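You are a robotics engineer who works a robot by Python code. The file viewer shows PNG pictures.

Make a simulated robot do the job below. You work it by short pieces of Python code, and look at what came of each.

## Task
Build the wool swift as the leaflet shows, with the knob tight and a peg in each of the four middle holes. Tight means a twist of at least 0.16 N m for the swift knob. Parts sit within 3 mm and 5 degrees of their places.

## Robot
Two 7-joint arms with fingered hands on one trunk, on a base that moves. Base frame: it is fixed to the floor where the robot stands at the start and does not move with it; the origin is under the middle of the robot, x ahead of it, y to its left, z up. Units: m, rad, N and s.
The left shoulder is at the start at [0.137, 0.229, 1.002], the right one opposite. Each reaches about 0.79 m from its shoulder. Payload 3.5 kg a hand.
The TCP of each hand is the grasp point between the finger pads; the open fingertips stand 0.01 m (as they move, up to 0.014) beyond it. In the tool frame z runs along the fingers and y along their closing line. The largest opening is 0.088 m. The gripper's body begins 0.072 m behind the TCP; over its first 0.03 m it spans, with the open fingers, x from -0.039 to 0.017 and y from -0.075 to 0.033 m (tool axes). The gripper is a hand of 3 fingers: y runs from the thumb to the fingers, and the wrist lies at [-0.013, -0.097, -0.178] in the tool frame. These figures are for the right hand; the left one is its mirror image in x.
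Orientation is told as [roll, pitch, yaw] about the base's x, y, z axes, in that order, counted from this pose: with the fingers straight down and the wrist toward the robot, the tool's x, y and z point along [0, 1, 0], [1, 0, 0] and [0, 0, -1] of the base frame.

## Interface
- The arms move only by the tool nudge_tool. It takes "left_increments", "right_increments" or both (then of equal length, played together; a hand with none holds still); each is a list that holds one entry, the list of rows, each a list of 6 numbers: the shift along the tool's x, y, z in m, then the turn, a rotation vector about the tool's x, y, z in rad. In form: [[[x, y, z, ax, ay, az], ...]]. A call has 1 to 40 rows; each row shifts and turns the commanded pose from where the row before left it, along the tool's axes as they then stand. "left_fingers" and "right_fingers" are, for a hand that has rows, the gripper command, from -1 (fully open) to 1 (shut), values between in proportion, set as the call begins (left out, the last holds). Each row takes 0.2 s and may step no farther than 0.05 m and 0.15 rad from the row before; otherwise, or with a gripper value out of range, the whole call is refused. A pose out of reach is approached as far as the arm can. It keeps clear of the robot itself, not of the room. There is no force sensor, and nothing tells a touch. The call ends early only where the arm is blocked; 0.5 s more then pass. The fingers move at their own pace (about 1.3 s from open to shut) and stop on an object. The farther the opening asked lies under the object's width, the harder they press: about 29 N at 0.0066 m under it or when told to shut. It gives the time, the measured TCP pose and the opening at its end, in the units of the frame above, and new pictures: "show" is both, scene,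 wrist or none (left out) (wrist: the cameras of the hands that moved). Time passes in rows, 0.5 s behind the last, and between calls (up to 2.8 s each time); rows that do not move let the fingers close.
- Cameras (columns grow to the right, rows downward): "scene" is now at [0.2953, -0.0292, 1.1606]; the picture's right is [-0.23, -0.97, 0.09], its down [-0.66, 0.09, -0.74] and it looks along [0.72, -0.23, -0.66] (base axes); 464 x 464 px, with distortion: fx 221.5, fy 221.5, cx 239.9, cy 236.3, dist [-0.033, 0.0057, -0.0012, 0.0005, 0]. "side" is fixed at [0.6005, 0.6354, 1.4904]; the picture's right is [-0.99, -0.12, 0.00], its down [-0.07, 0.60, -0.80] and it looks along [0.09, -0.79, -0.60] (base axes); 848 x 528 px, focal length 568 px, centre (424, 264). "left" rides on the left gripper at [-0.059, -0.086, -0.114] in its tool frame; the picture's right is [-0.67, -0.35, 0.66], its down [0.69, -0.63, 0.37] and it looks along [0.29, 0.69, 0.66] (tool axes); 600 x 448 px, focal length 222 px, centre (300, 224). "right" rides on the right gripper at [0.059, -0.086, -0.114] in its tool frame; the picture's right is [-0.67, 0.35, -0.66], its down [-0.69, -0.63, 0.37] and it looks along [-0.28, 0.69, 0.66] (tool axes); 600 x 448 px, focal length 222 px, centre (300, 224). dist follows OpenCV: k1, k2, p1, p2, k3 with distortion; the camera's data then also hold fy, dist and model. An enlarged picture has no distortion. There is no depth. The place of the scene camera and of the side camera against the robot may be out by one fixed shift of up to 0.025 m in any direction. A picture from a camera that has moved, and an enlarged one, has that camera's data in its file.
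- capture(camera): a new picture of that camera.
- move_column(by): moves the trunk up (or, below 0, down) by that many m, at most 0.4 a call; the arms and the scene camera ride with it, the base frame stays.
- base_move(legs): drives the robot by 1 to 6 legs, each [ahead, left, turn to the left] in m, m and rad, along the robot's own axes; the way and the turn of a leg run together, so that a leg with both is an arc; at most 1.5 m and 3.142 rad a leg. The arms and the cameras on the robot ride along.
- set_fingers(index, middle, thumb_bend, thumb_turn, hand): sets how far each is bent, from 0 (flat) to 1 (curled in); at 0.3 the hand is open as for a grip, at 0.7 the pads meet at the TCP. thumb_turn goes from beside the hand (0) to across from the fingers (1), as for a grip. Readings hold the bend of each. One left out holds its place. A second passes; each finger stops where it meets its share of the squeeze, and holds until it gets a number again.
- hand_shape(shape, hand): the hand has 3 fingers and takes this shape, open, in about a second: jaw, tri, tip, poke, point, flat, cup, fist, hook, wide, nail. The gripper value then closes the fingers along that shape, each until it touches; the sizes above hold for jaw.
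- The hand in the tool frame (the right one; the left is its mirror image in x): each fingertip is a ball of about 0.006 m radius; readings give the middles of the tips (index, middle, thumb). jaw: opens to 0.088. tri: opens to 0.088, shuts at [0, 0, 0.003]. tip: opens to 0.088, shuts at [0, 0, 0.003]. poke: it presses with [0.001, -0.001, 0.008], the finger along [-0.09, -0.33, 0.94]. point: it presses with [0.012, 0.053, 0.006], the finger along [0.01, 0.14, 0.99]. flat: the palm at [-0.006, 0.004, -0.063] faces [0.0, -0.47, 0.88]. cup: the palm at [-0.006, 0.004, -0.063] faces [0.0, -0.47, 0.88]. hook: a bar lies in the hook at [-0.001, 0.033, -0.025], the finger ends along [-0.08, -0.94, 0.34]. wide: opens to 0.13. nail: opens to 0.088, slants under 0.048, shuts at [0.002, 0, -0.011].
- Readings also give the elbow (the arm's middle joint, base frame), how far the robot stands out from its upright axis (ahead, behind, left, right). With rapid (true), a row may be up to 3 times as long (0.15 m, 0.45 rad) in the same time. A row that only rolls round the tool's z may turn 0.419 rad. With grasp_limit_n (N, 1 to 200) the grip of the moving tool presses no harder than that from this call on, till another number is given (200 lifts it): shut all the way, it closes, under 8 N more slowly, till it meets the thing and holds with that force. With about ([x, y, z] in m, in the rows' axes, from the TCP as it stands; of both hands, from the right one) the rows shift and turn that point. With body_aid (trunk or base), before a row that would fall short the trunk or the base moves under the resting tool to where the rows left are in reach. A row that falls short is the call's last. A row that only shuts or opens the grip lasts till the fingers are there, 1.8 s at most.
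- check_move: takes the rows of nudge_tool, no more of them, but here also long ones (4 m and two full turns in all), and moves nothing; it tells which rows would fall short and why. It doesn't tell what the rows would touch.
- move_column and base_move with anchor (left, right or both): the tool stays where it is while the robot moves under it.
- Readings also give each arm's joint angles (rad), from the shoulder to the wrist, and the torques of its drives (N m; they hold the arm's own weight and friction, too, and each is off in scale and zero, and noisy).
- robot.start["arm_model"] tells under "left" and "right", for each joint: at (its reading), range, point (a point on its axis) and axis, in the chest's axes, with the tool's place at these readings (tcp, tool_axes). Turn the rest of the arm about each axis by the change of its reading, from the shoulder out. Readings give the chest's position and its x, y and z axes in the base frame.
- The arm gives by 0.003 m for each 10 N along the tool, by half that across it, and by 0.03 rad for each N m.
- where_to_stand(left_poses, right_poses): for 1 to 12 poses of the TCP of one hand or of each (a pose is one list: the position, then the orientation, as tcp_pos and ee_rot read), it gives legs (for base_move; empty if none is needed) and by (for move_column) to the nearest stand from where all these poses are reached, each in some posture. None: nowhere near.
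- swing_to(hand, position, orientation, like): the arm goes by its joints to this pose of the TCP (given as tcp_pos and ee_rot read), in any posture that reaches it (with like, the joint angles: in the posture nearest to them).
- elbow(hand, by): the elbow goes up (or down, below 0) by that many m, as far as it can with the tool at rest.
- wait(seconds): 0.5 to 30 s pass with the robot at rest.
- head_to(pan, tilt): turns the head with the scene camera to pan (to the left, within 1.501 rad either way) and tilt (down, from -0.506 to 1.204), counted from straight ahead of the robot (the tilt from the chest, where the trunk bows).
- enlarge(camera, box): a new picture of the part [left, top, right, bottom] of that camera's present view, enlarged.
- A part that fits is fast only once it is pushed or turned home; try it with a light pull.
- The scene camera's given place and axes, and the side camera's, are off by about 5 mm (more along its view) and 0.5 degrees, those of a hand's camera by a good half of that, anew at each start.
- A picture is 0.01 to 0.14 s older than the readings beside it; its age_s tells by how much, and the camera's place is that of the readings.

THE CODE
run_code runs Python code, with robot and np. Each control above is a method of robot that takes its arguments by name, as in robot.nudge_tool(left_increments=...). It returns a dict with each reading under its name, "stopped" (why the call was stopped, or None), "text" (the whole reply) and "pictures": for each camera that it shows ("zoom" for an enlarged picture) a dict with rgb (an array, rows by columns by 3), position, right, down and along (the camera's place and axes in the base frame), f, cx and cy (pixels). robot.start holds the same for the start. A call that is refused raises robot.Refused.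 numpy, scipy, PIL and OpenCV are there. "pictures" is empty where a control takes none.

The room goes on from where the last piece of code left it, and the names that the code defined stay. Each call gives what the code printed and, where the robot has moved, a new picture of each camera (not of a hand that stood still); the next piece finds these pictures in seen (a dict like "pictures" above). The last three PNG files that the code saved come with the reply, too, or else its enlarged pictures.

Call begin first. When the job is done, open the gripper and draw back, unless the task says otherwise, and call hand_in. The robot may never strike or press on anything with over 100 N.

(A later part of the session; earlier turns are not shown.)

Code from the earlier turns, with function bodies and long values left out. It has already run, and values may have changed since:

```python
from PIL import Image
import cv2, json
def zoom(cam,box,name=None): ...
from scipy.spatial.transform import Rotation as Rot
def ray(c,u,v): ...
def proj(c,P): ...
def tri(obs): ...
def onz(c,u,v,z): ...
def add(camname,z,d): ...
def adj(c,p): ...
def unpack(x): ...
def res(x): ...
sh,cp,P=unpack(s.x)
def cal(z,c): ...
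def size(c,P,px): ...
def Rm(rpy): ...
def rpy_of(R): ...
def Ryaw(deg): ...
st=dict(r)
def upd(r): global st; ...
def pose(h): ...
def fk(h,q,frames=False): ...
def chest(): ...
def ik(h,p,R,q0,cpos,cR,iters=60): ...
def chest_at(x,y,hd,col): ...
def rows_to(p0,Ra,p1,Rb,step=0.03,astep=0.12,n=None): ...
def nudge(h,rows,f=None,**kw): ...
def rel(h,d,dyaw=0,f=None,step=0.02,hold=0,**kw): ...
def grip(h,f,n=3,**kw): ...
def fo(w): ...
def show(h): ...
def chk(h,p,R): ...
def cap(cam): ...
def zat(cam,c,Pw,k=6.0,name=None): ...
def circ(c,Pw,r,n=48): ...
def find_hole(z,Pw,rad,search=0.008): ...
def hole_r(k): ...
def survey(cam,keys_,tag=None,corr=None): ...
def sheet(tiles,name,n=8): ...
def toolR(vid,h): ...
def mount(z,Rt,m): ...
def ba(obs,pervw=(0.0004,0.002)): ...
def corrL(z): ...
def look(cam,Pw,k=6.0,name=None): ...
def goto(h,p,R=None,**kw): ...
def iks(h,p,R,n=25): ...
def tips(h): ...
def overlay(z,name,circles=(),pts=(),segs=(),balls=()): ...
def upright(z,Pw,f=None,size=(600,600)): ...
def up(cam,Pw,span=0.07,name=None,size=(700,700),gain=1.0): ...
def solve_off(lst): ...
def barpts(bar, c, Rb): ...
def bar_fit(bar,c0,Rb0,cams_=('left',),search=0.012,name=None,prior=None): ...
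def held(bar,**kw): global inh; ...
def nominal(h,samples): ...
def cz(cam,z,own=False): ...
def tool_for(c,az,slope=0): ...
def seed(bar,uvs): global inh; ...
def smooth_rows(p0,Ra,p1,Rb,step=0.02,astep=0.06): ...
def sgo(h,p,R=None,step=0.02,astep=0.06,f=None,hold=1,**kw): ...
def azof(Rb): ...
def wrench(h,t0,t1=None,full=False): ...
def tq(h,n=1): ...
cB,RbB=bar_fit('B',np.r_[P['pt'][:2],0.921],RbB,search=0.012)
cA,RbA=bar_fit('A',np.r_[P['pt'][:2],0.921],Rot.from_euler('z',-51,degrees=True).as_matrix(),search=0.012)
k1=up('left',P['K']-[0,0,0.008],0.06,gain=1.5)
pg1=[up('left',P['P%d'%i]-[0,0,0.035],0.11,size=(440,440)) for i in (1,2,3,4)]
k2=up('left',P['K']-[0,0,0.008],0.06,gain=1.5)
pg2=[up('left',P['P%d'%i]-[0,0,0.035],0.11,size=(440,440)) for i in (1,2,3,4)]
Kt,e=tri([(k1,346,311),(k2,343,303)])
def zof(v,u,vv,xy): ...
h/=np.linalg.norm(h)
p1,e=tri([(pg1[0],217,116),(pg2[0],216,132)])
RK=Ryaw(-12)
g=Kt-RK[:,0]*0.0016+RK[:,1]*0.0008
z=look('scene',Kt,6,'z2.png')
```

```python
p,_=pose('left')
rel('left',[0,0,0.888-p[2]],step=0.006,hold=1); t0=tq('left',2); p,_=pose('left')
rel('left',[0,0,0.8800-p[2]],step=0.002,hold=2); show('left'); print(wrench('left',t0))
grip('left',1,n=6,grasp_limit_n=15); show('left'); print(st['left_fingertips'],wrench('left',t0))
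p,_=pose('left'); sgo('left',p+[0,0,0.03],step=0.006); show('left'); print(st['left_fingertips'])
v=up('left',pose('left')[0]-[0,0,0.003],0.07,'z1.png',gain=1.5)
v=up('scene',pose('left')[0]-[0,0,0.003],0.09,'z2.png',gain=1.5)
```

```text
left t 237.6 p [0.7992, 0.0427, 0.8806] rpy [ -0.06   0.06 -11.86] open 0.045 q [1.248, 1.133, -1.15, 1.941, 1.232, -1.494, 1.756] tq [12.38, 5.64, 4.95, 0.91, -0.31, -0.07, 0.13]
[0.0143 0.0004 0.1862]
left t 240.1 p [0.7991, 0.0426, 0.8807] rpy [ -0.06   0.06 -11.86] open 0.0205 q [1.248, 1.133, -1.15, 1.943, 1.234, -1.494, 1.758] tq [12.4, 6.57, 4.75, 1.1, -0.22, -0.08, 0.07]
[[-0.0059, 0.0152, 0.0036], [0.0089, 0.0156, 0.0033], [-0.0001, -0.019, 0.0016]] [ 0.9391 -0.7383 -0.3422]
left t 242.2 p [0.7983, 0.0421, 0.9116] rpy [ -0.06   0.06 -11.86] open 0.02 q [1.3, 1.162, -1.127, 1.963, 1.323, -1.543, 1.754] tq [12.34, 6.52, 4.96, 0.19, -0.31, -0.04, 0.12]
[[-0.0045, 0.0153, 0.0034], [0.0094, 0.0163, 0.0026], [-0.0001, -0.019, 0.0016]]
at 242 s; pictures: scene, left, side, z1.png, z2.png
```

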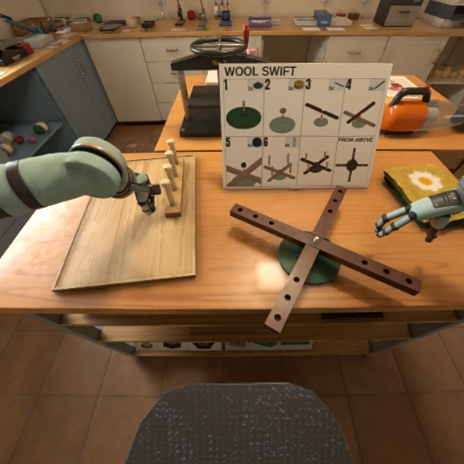

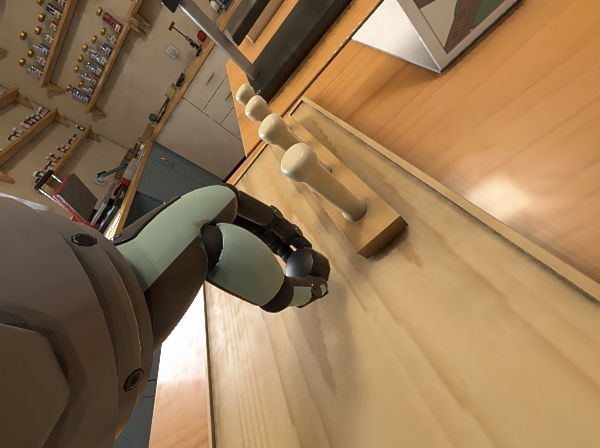

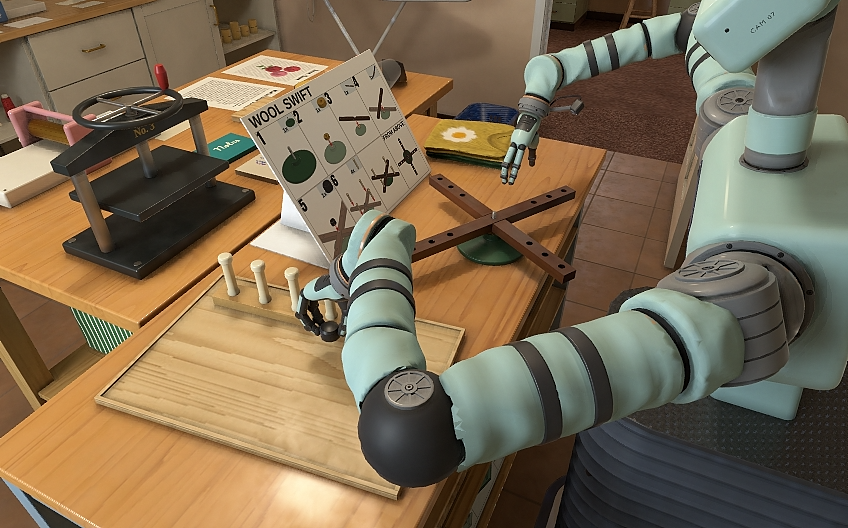

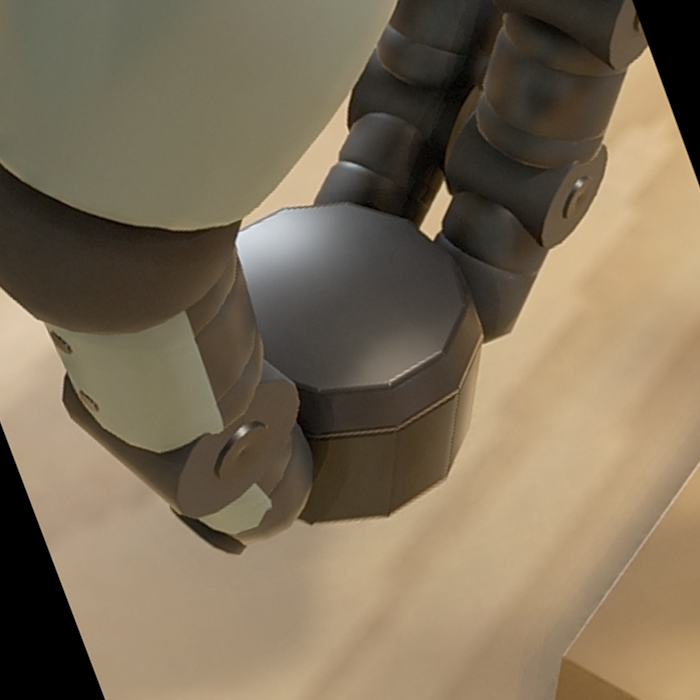

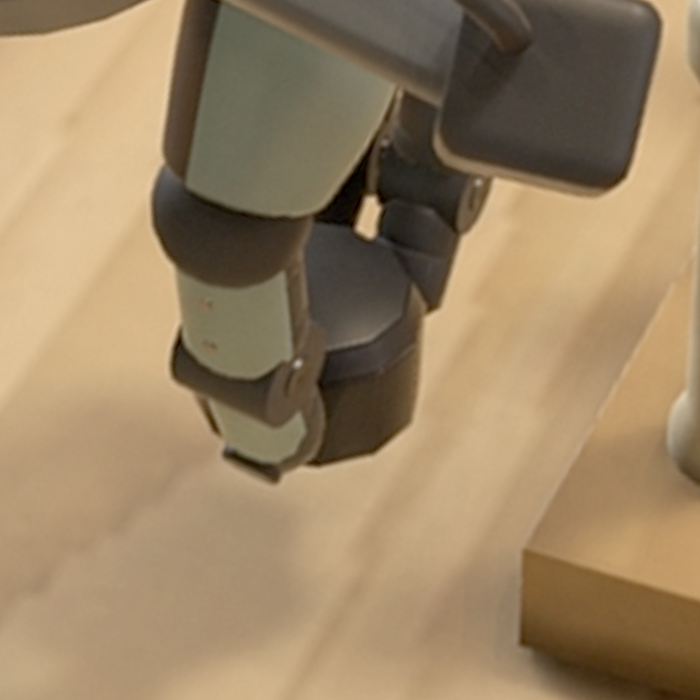

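```python
p,_=pose('left'); sgo('left',[p[0]-0.01,p[1]+0.01,1.0],step=0.02)
RK=Ryaw(-35)
sgo('left',[0.60,-0.22,1.0],RK,step=0.03,astep=0.1)
kin=np.array([0.0017,-0.0013,0.0])
g=P['pt']-RK@kin
sgo('left',[g[0],g[1],0.99],RK,step=0.02)
sgo('left',[g[0],g[1],0.935+0.0135+0.012],RK,step=0.008,hold=2); show('left')
print(robot.check_move(left_increments=[[[0,0,0,0,0,0.15]]*16])['text'])
vl=up('left',P['pt']+[0,0,0.008],0.07,'z1.png',gain=1.5); vr=up('right',P['pt']+[0,0,0.008],0.07,'z2.png',gain=1.7); vs=up('scene',P['pt']+[0,0,0.008],0.07,'z3.png',gain=1.5)
```

```text
left t 251.4 p [0.5633, -0.2764, 0.9597] rpy [ -0.29   0.   -34.66] open 0.0197 q [1.822, 0.23, -1.302, 1.663, 1.539, -1.824, 2.129] tq [13.39, 4.56, 5.03, -0.3, -0.32, -0.11, 0.1]
every row is in reach
left fingertips at the last pose, as now bent (base frame): [[0.55, -0.274, 0.958], [0.55, -0.288, 0.958], [0.583, -0.275, 0.959]]
at 251 s; pictures: scene, left, side, z1.png, z2.png, z3.png
```

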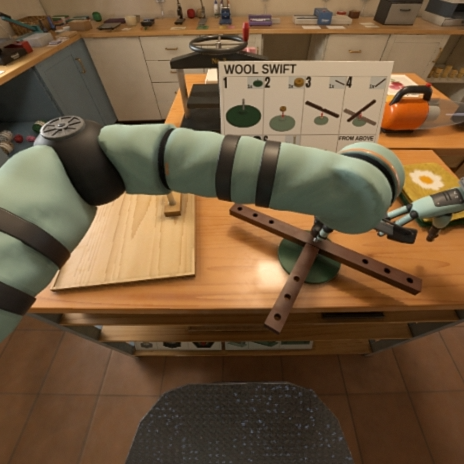

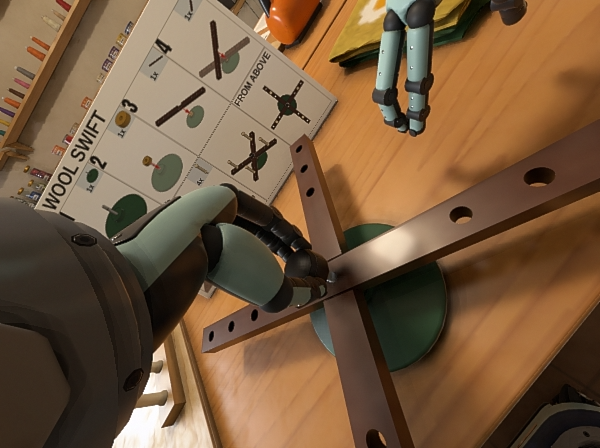

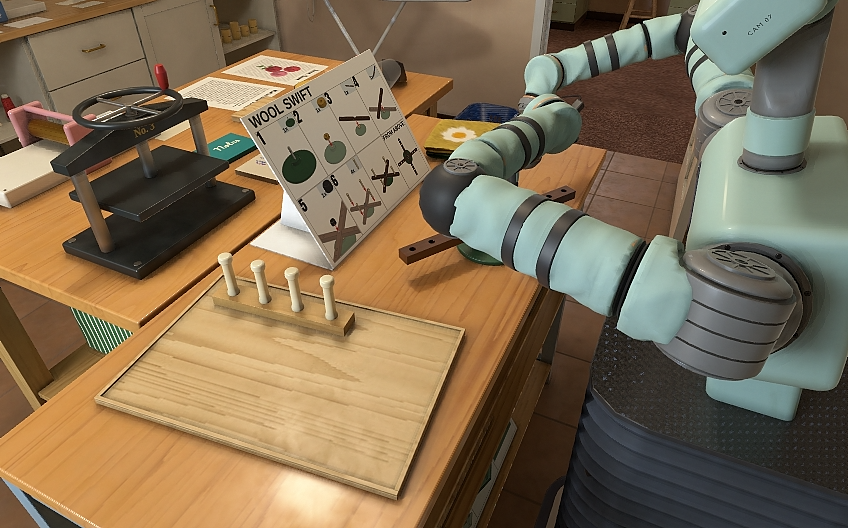

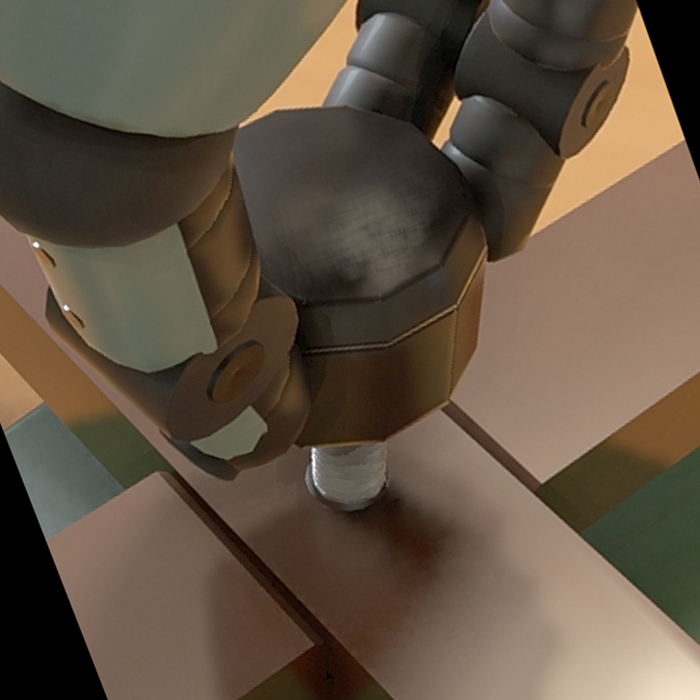

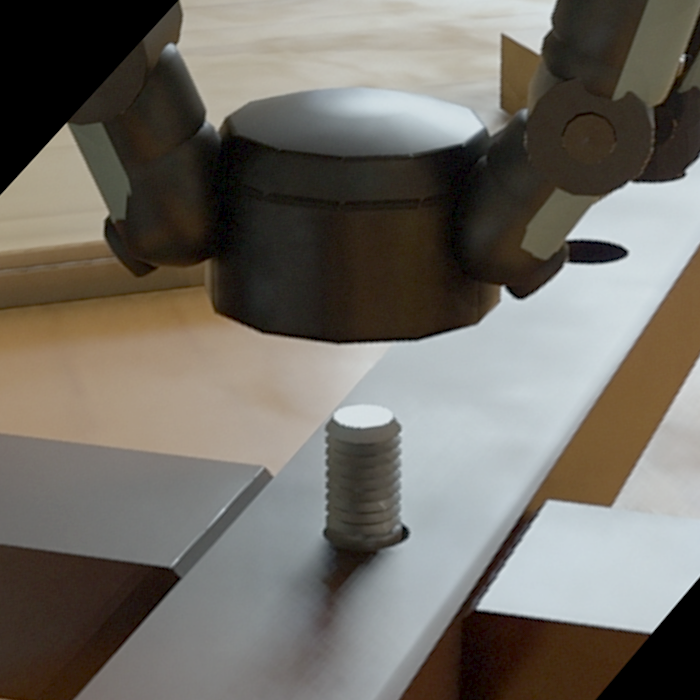

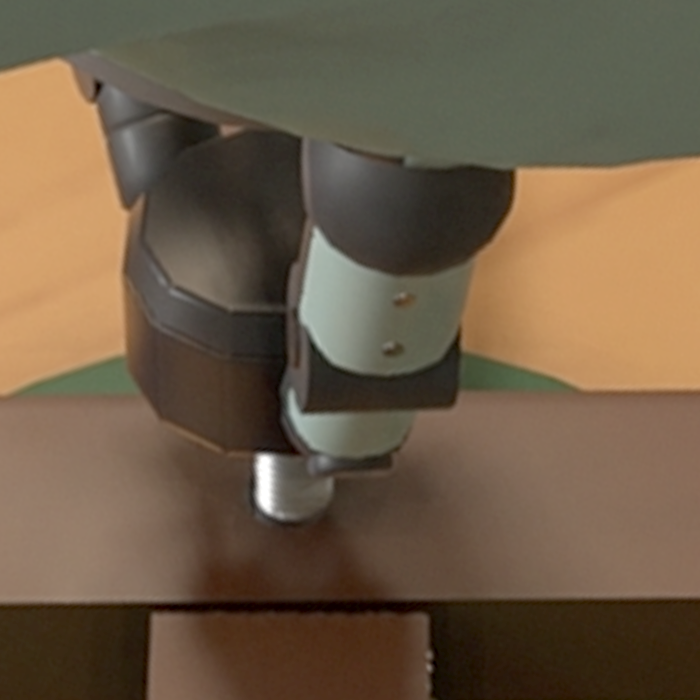

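```python
d=solve_off([(vl,-1.65),(vr,-0.9),(vs,-1.5)])
rel('left',-d+[0,0,-0.008],step=0.003,hold=2); show('left')
vl=up('left',P['pt']+[0,0,0.004],0.07,'z1.png',gain=1.5); vr=up('right',P['pt']+[0,0,0.004],0.07,'z2.png',gain=1.7); vs=up('scene',P['pt']+[0,0,0.004],0.07,'z3.png',gain=1.5)
```

```text
offset mm [0.2481 1.816 ] res [-0.164   0.1328  0.1443]
left t 252.5 p [0.5639, -0.2789, 0.952] rpy [ -0.4    0.   -34.66] open 0.0197 q [1.808, 0.218, -1.312, 1.653, 1.517, -1.812, 2.126] tq [13.12, 4.78, 4.81, -0.25, -0.35, -0.16, 0.08]
at 253 s; pictures: scene, left, side, z1.png, z2.png, z3.png
```

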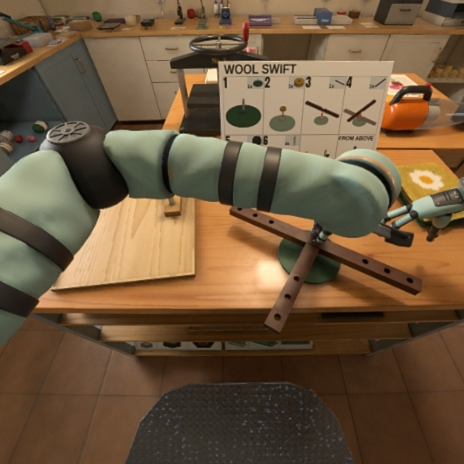

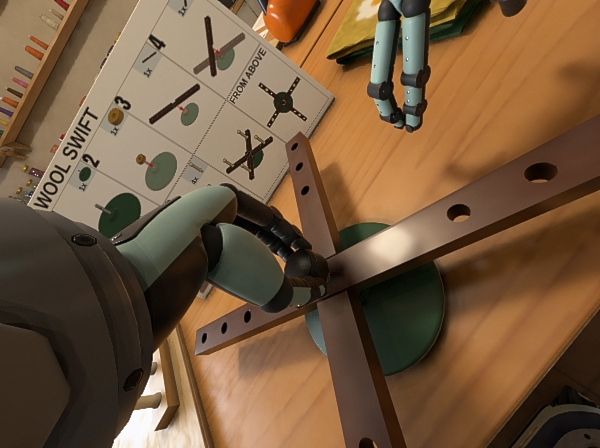

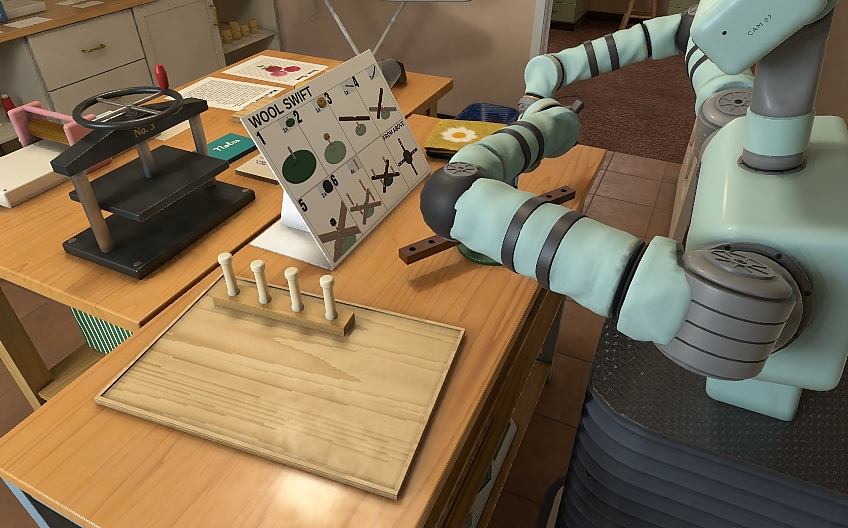

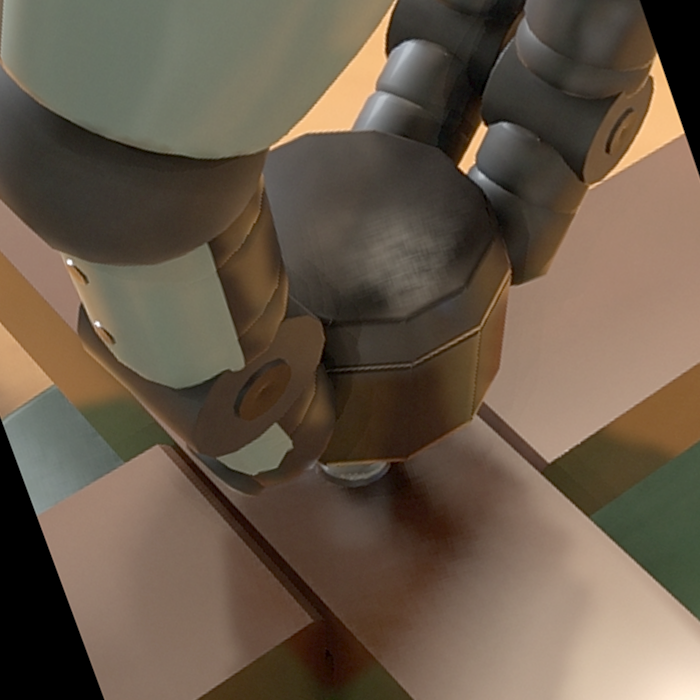

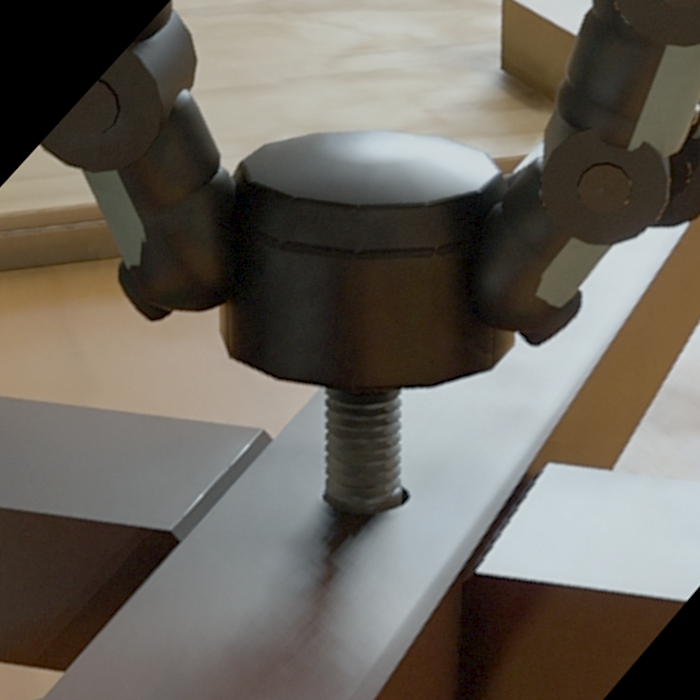

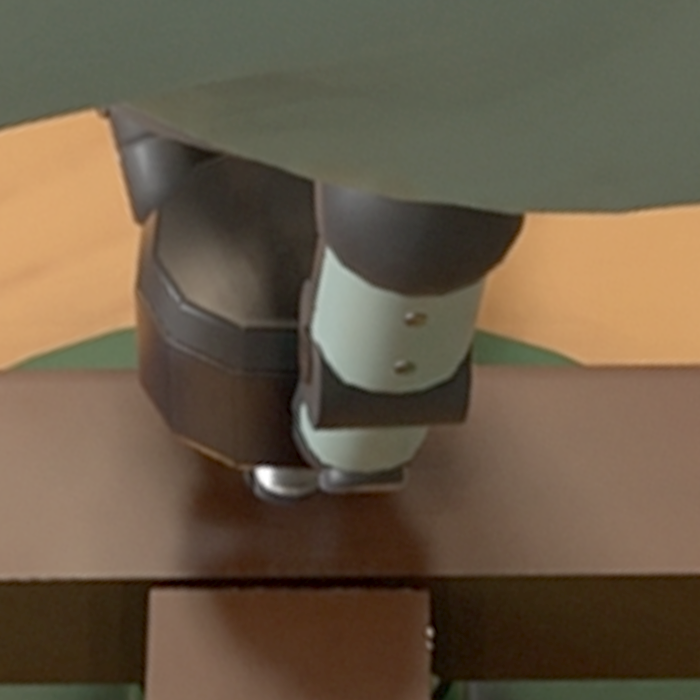

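```python
d=solve_off([(vl,0.2),(vr,0.4),(vs,-0.2)])
rel('left',-d+[0,0,-0.001],hold=1); t0=tq('left',3)
for i in range(8):
    rel('left',[0,0,-0.0015],step=0.001,hold=1); f_=wrench('left',t0); print(pose('left')[0],f_.round(1))
    if f_[2]>3: break
vl=up('left',P['pt']+[0,0,0.0],0.07,'z1.png',gain=1.5); vr=up('right',P['pt']+[0,0,0.0],0.07,'z2.png',gain=1.7)
```

```text
offset mm [ 0.3832 -0.1709] res [-0.0182  0.015   0.0158]
[ 0.564  -0.2784  0.9506] [-0.   0.1  0.1]
[ 0.5646 -0.2776  0.9485] [-0.  -0.3  0. ]
[ 0.5638 -0.2786  0.9478] [-0.1  0.2 -0.1]
[ 0.5627 -0.2777  0.947 ] [ 0.1 -0.2 -0.2]
[ 0.5628 -0.278   0.9444] [ 0.  -0.1 -0.4]
[ 0.5645 -0.2776  0.9436] [-0.3  0.1  0.8]
[ 0.564  -0.2769  0.9425] [ 0.4 -0.7 -1. ]
[ 0.5648 -0.2787  0.9403] [-0.1 -0.7 -0.5]
at 260 s; pictures: scene, left, side, z1.png, z2.png
```

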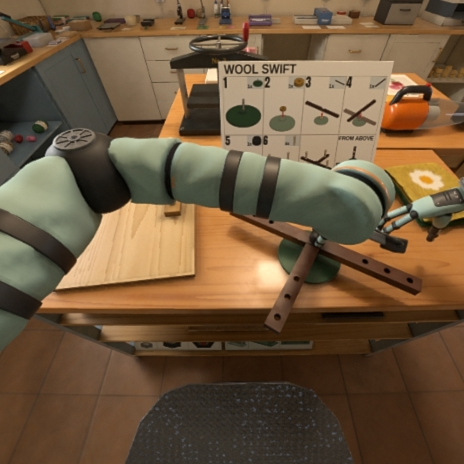

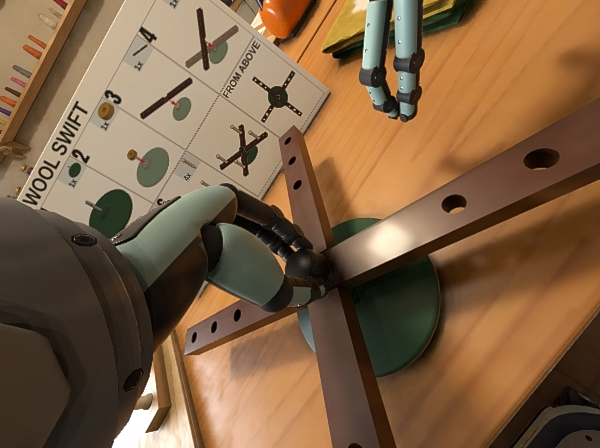

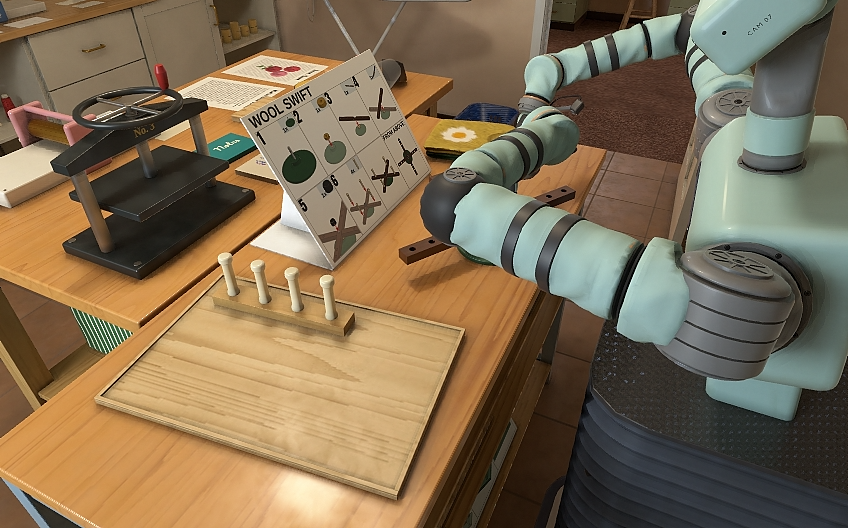

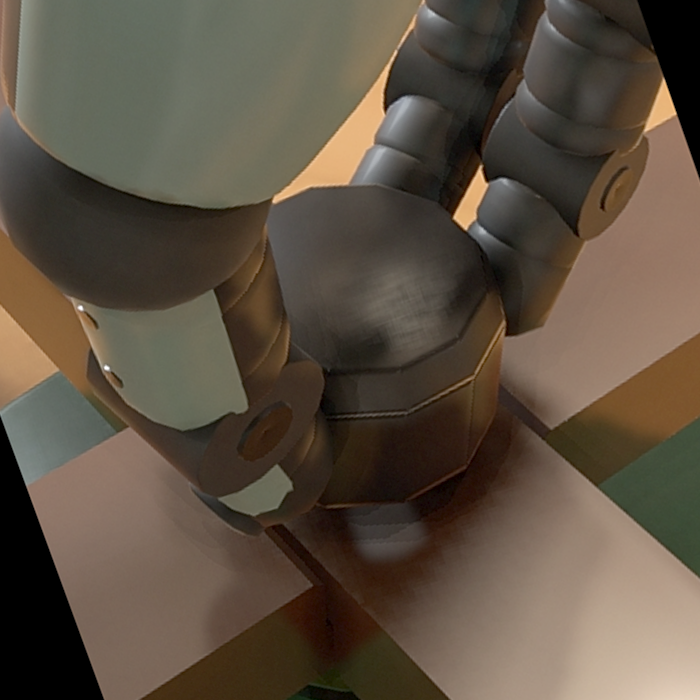

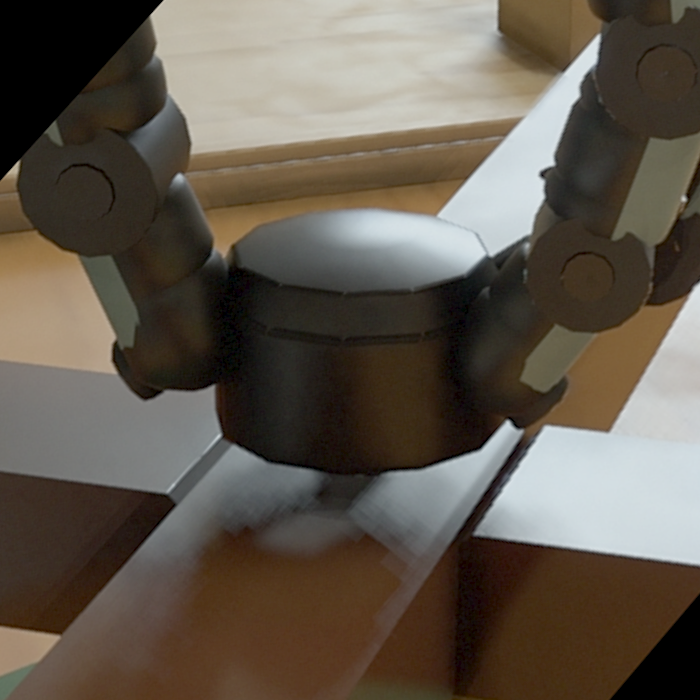

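```python
for i in range(8):
    rel('left',[0,0,-0.001],step=0.001,hold=1); f_=wrench('left',t0); print(pose('left')[0],f_.round(1))
    if f_[2]>3: break
vl=up('left',P['pt']+[0,0,-0.004],0.07,'z1.png',gain=1.5); vr=up('right',P['pt']+[0,0,-0.004],0.07,'z2.png',gain=1.7)
```

```text
[ 0.5648 -0.2787  0.94  ] [-0.2 -0.   3. ]
at 261 s; pictures: scene, side, z1.png, z2.png
```

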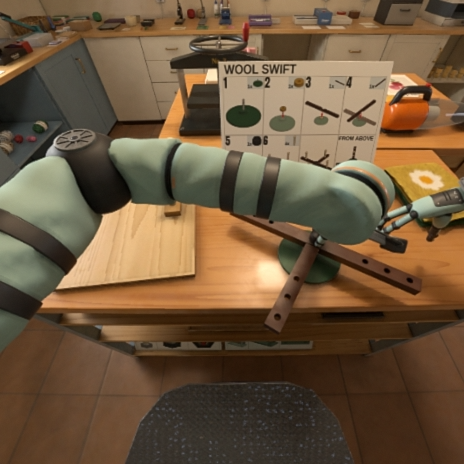

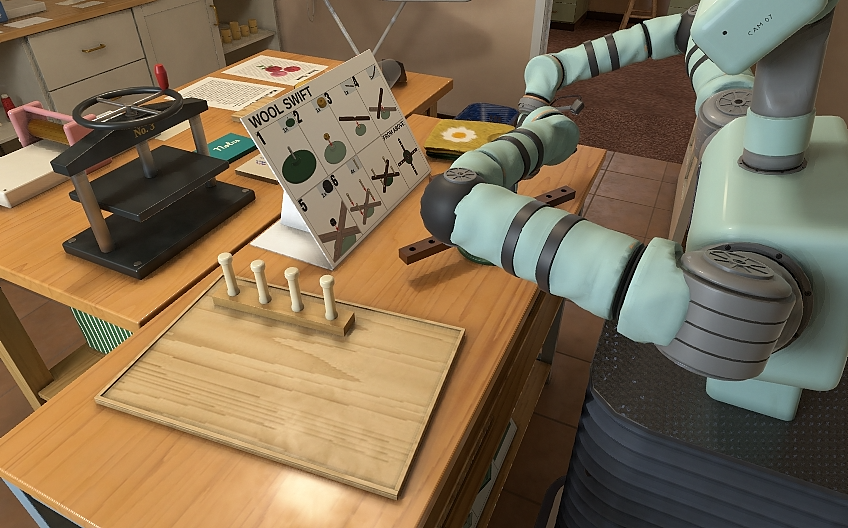

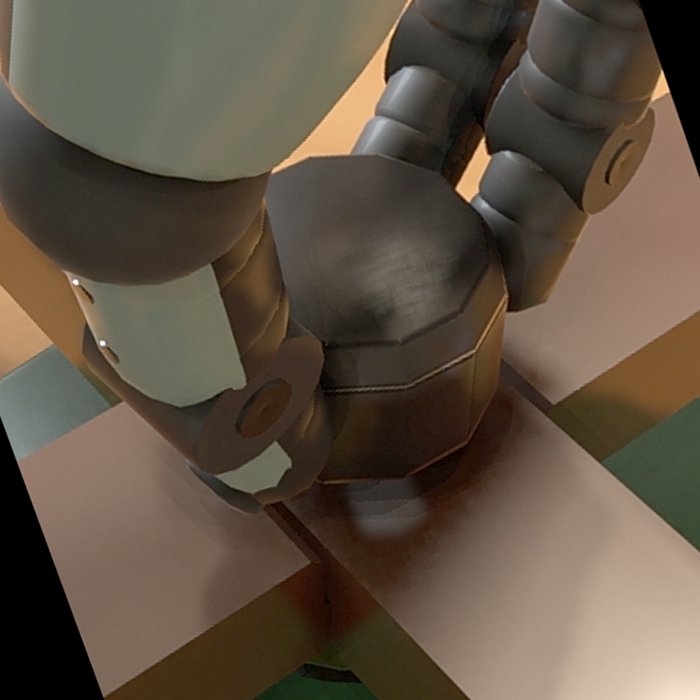

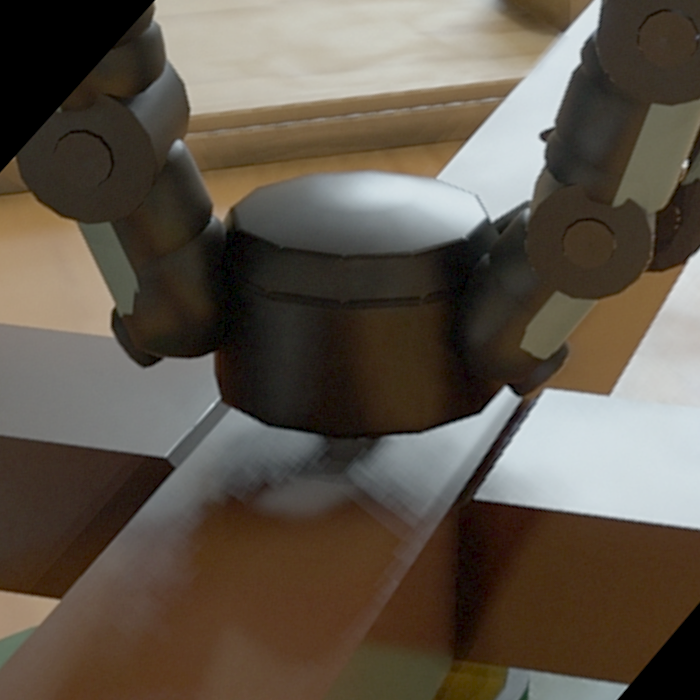

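```python
kin=np.array([0.002,-0.0012,0.0])
def turn(deg,dz=0.0,f=None,astep=0.15,hold=0,**kw):
    # deg>0: clockwise seen from above, about the vertical through the knob
    p,Rt=pose('left'); ax=Rt.T@np.array([0,0,-1.]); a=np.radians(deg); n=int(np.ceil(abs(a)/astep-1e-6))
    rows=[[float(x) for x in np.r_[ax*(-dz)/n,ax*a/n*0.999]] for i in range(n)]+[[0]*6]*hold
    return nudge('left',rows,f,about=[float(x) for x in kin],**kw)
def axis_err():
    p,Rt=pose('left'); return ((p+Rt@kin-P['pt'])*1000)[:2].round(1)
def yaw(): return np.degrees(st['left_ee_rot'][2])
KV=[]
def kview(label=''):
    v=up('right',P['pt']+[0,0,-0.004],0.06,gain=1.7,size=(420,420)); im=v['rgb'].copy()
    for y in range(0,420,35): cv2.line(im,(0,y),(12,y),(0,255,0),1)
    cv2.putText(im,label,(16,14),0,0.5,(255,255,0),1); KV.append(im); return v
kview('start')
for i in range(3):
    turn(43,dz=-0.00015,hold=1); print(round(yaw(),1),pose('left')[0],axis_err(),st['left_opening'],st['left_joint torques']); kview('%d'%yaw())
sheet(KV,'z1.png',4)
```

```text
-77.8 [ 0.5622 -0.2779  0.9388] [-0.8 -0.7] 0.0197 [13.4, 3.15, 5.28, 1.36, -0.21, 0.19, 0.09]
-120.8 [ 0.5611 -0.2754  0.9401] [-1.2  0.2] 0.0189 [14.79, 2.55, 5.29, 1.1, 0.0, 0.38, 0.05]
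-163.5 [ 0.5618 -0.2731  0.9409] [-1.1  0.9] 0.0184 [15.36, 3.27, 3.7, 2.09, 0.09, 0.51, -0.07]
at 266 s; pictures: scene, left, side, z1.png
```

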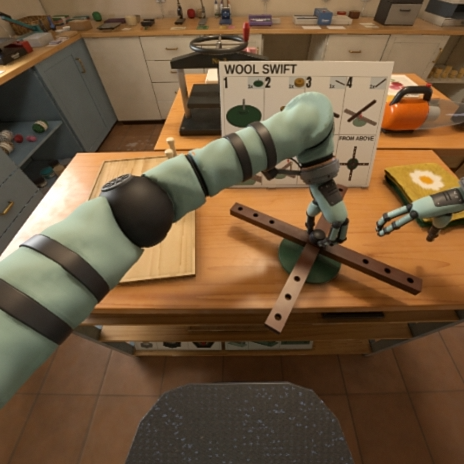

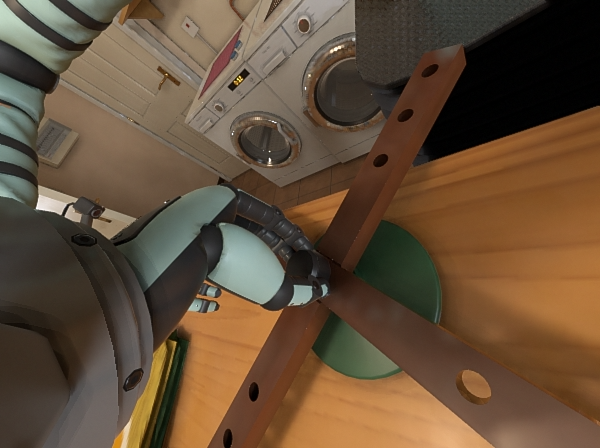

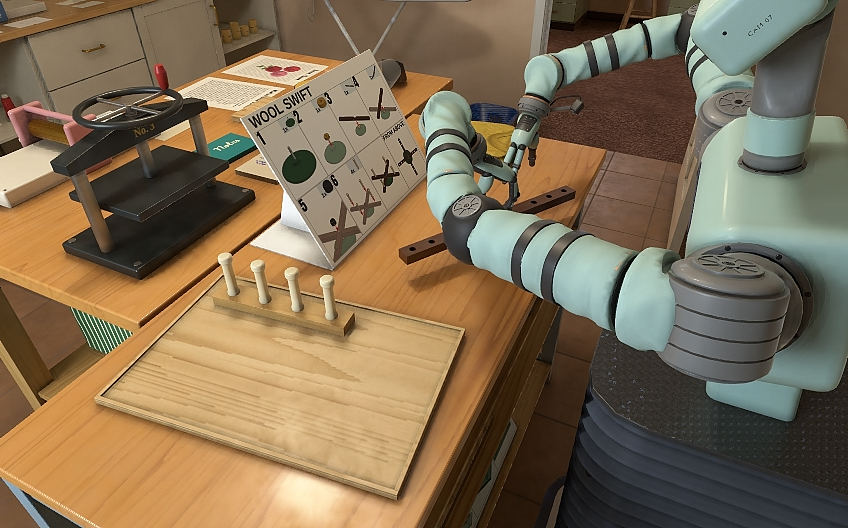

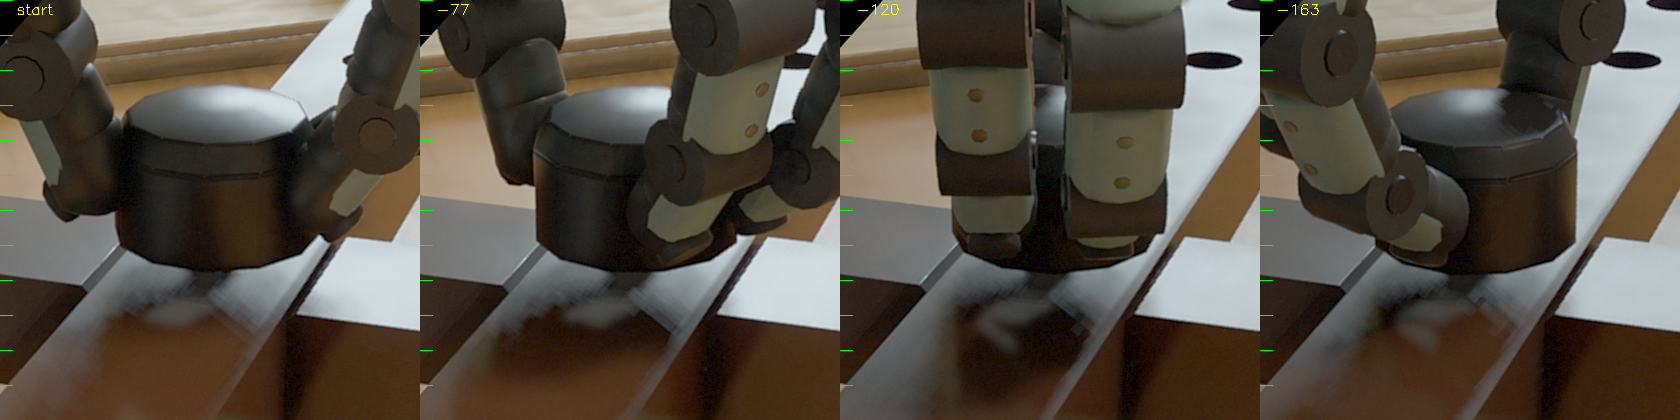

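```python
zK=0.9397; total=129
def cross_az():
    global cA,RbA
    return None
def rewind(y0=-35,z=None):
    grip('left',fo(0.042),n=1)
    turn(-(y0-yaw()),astep=0.15)
    Rt=Ryaw(y0); g=P['pt']-Rt@kin+[0.0002,-0.0005,0]
    p,_=pose('left'); goto('left',[g[0],g[1],z],Rt); 
def stroke(deg=128,lim=15,parts=1):
    global zK,total
    rewind(-35,zK)
    kview('open %d'%total)
    grip('left',1,n=4,grasp_limit_n=lim); o0=st['left_opening']
    for j in range(parts):
        turn(deg/parts,dz=-0.00125*deg/parts/360-0.0002/parts,hold=1); print(total+(j+1)*deg/parts,round(yaw(),1),pose('left')[0],axis_err(),o0,st['left_opening'],st['left_joint torques'])
    total+=deg; zK-=0.00125*deg/360
KV=[]
for i in range(3): stroke()
kview('end')
sheet(KV,'z1.png',4)
```

```text
257.0 -163.0 [ 0.5639 -0.2739  0.9381] [1.  0.1] 0.0214 0.0205 [16.37, 3.27, 3.77, 2.0, 0.34, 0.42, -0.03]
385.0 -163.0 [ 0.562  -0.2736  0.9385] [-0.9  0.4] 0.0206 0.0181 [16.75, 4.02, 3.91, 0.99, -0.2, 0.36, -0.18]
513.0 -163.1 [ 0.5641 -0.275   0.9383] [ 1.2 -1. ] 0.0193 0.0192 [15.93, 3.41, 3.2, 1.45, 0.02, 0.2, 0.05]
at 297 s; pictures: scene, side, z1.png
```

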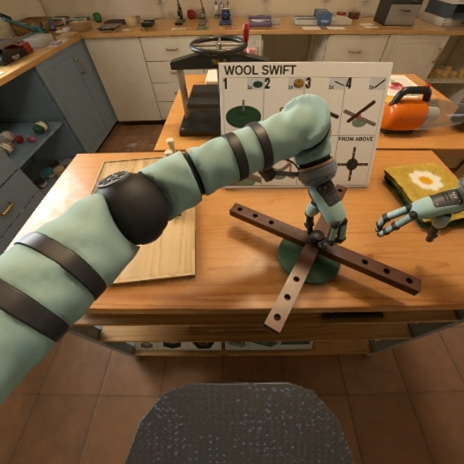

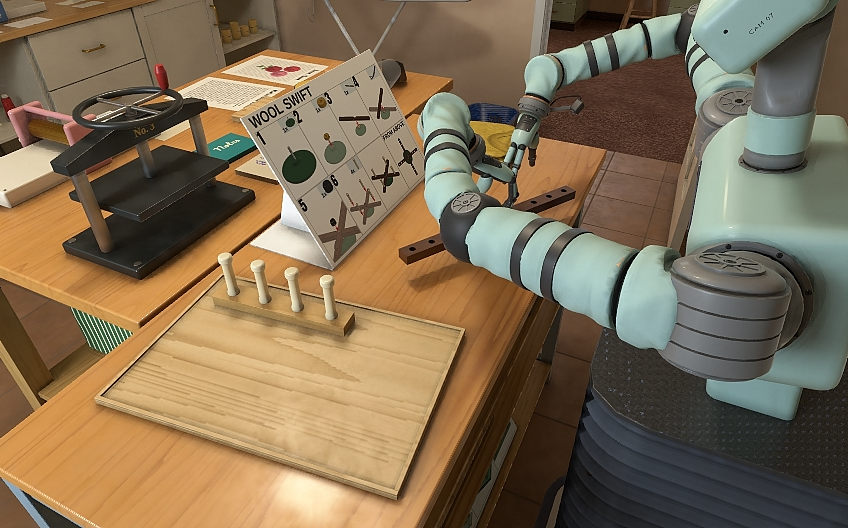

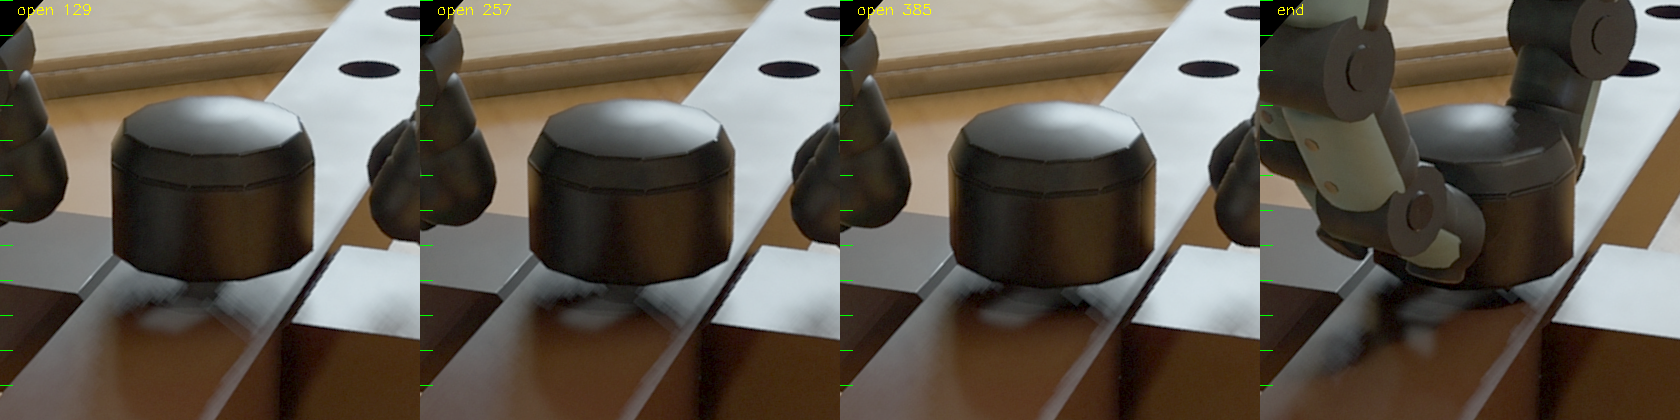

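```python
def cross_mon():
    cc=cz('scene',cap('scene')); out=[]
    for k in ('1','3'):
        Pk=barpts('A',cA,RbA)[k]; z=cz('scene',zat('scene',cc,Pk)); b=find_hole(z,Pk,0.0058,0.02)
        if b is None: return None
        out.append(onz(z,*b[1],0.921))
    d=out[1]-out[0]; return round(float(np.degrees(np.arctan2(d[1],d[0]))),2),(out[0][:2]*1000).round(1)
print(cross_mon()); KV=[]
for i in range(4):
    stroke(); print(cross_mon())
kview('end'); sheet(KV,'z1.png',5)
```

```text
(-50.41, array([ 454.4, -133. ]))
641.0 -163.0 [ 0.5628 -0.2733  0.9368] [-0.1  0.7] 0.0223 0.0206 [18.05, 3.73, 5.15, 1.09, 0.14, 0.7, -0.14]
(-50.43, array([ 454.4, -132.9]))
769.0 -162.8 [ 0.5637 -0.2732  0.9381] [0.8 0.8] 0.0225 0.0207 [16.94, 2.73, 4.23, 1.58, 0.48, 0.5, 0.03]
(-50.34, array([ 454.5, -133.2]))
897.0 -162.6 [ 0.5622 -0.2735  0.9359] [-0.7  0.5] 0.0219 0.021 [17.12, 1.49, 4.71, 1.97, 0.81, 0.74, -0.03]
(-50.4, array([ 454.4, -133. ]))
1025.0 -162.8 [ 0.5623 -0.2728  0.9387] [-0.6  1.2] 0.0204 0.0201 [18.14, 3.41, 5.0, 1.21, 0.2, 0.9, -0.21]
(-50.48, array([ 454.6, -133. ]))
at 340 s; pictures: scene, side
```

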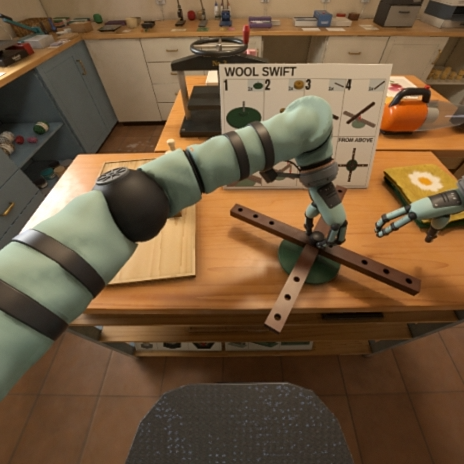

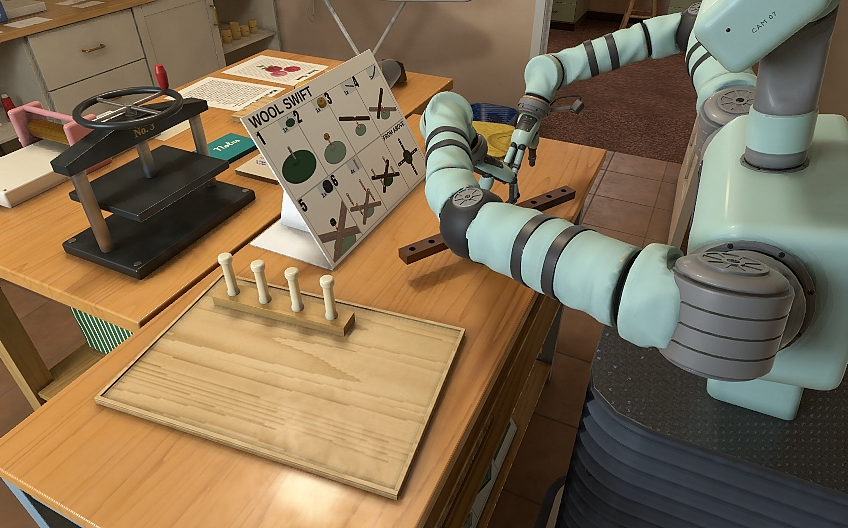

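```python
sheet(KV,'z2.png',3); print(len(KV))
```

```text
5
at 340 s; pictures: z2.png
```

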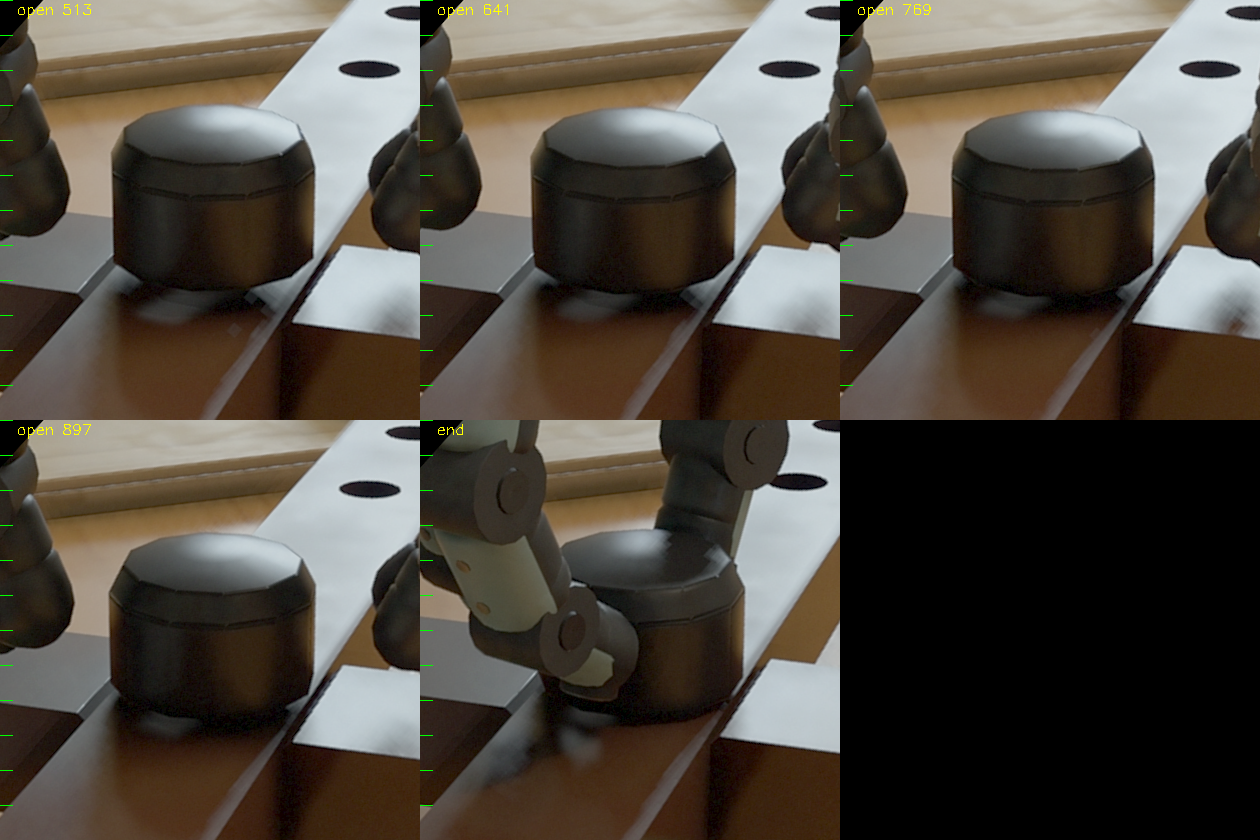

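```python
rewind(-35,zK); KV=[]; kview('open %d'%total)
BY=[];BT=[]
for j in range(5):
    turn(22,hold=1); BY.append(yaw()); BT.append(tq('left',5)); print(round(yaw(),1),BT[-1].round(2),axis_err())
BY=np.array(BY);BT=np.array(BT)
def base_t(y): return np.array([np.interp(-y,-BY,BT[:,i]) for i in range(7)])
def twist(n=3,t0=None):
    t1=tq('left',n); w=wrench('left',base_t(yaw()) if t0 is None else t0,t1,full=True)
    p,Rt=pose('left'); r_=Rt@kin; Mz=w[5]-np.cross(r_,w[:3])[2]
    return w,Mz
def stroke2(lim=15,parts=5,stop=0.12):
    global zK,total
    rewind(-35,zK); kview('open %d'%total)
    grip('left',1,n=4,grasp_limit_n=lim)
    for j in range(parts):
        turn(22,dz=-0.00125*22/360,hold=1); total+=22; zK-=0.00125*22/360
        w,Mz=twist(); cm=cross_mon(); print(total,round(yaw(),1),'F',w[:3].round(1),'M',w[3:].round(2),'Mz %.3f'%Mz,st['left_opening'],cm)
        if Mz>stop or cm is None or abs(cm[0]+50.4)>2: return True
    return False
done=stroke2(); kview('end'); sheet(KV,'z1.png',3)
```

```text
-56.8 [13.37  5.09  4.85 -0.64 -0.31 -0.02  0.11] [1.7 0.4]
-79.0 [14.08  4.5   5.06 -0.43 -0.19  0.09  0.11] [ 1.9 -1.2]
-101.0 [14.39  4.23  5.01  0.11 -0.07  0.17  0.1 ] [ 1.5 -0.3]
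-122.8 [14.97  3.95  4.81  0.7   0.07  0.18  0.12] [ 1.4 -1.5]
-145.0 [15.28  3.88  4.23  1.2   0.18  0.12  0.1 ] [ 0.7 -0.7]
1047 -56.6 F [-0.7  0.6  0. ] M [-0.22 -0.15  0.05] Mz 0.048 0.0172 None
at 369 s; pictures: scene, left, side, z1.png
```

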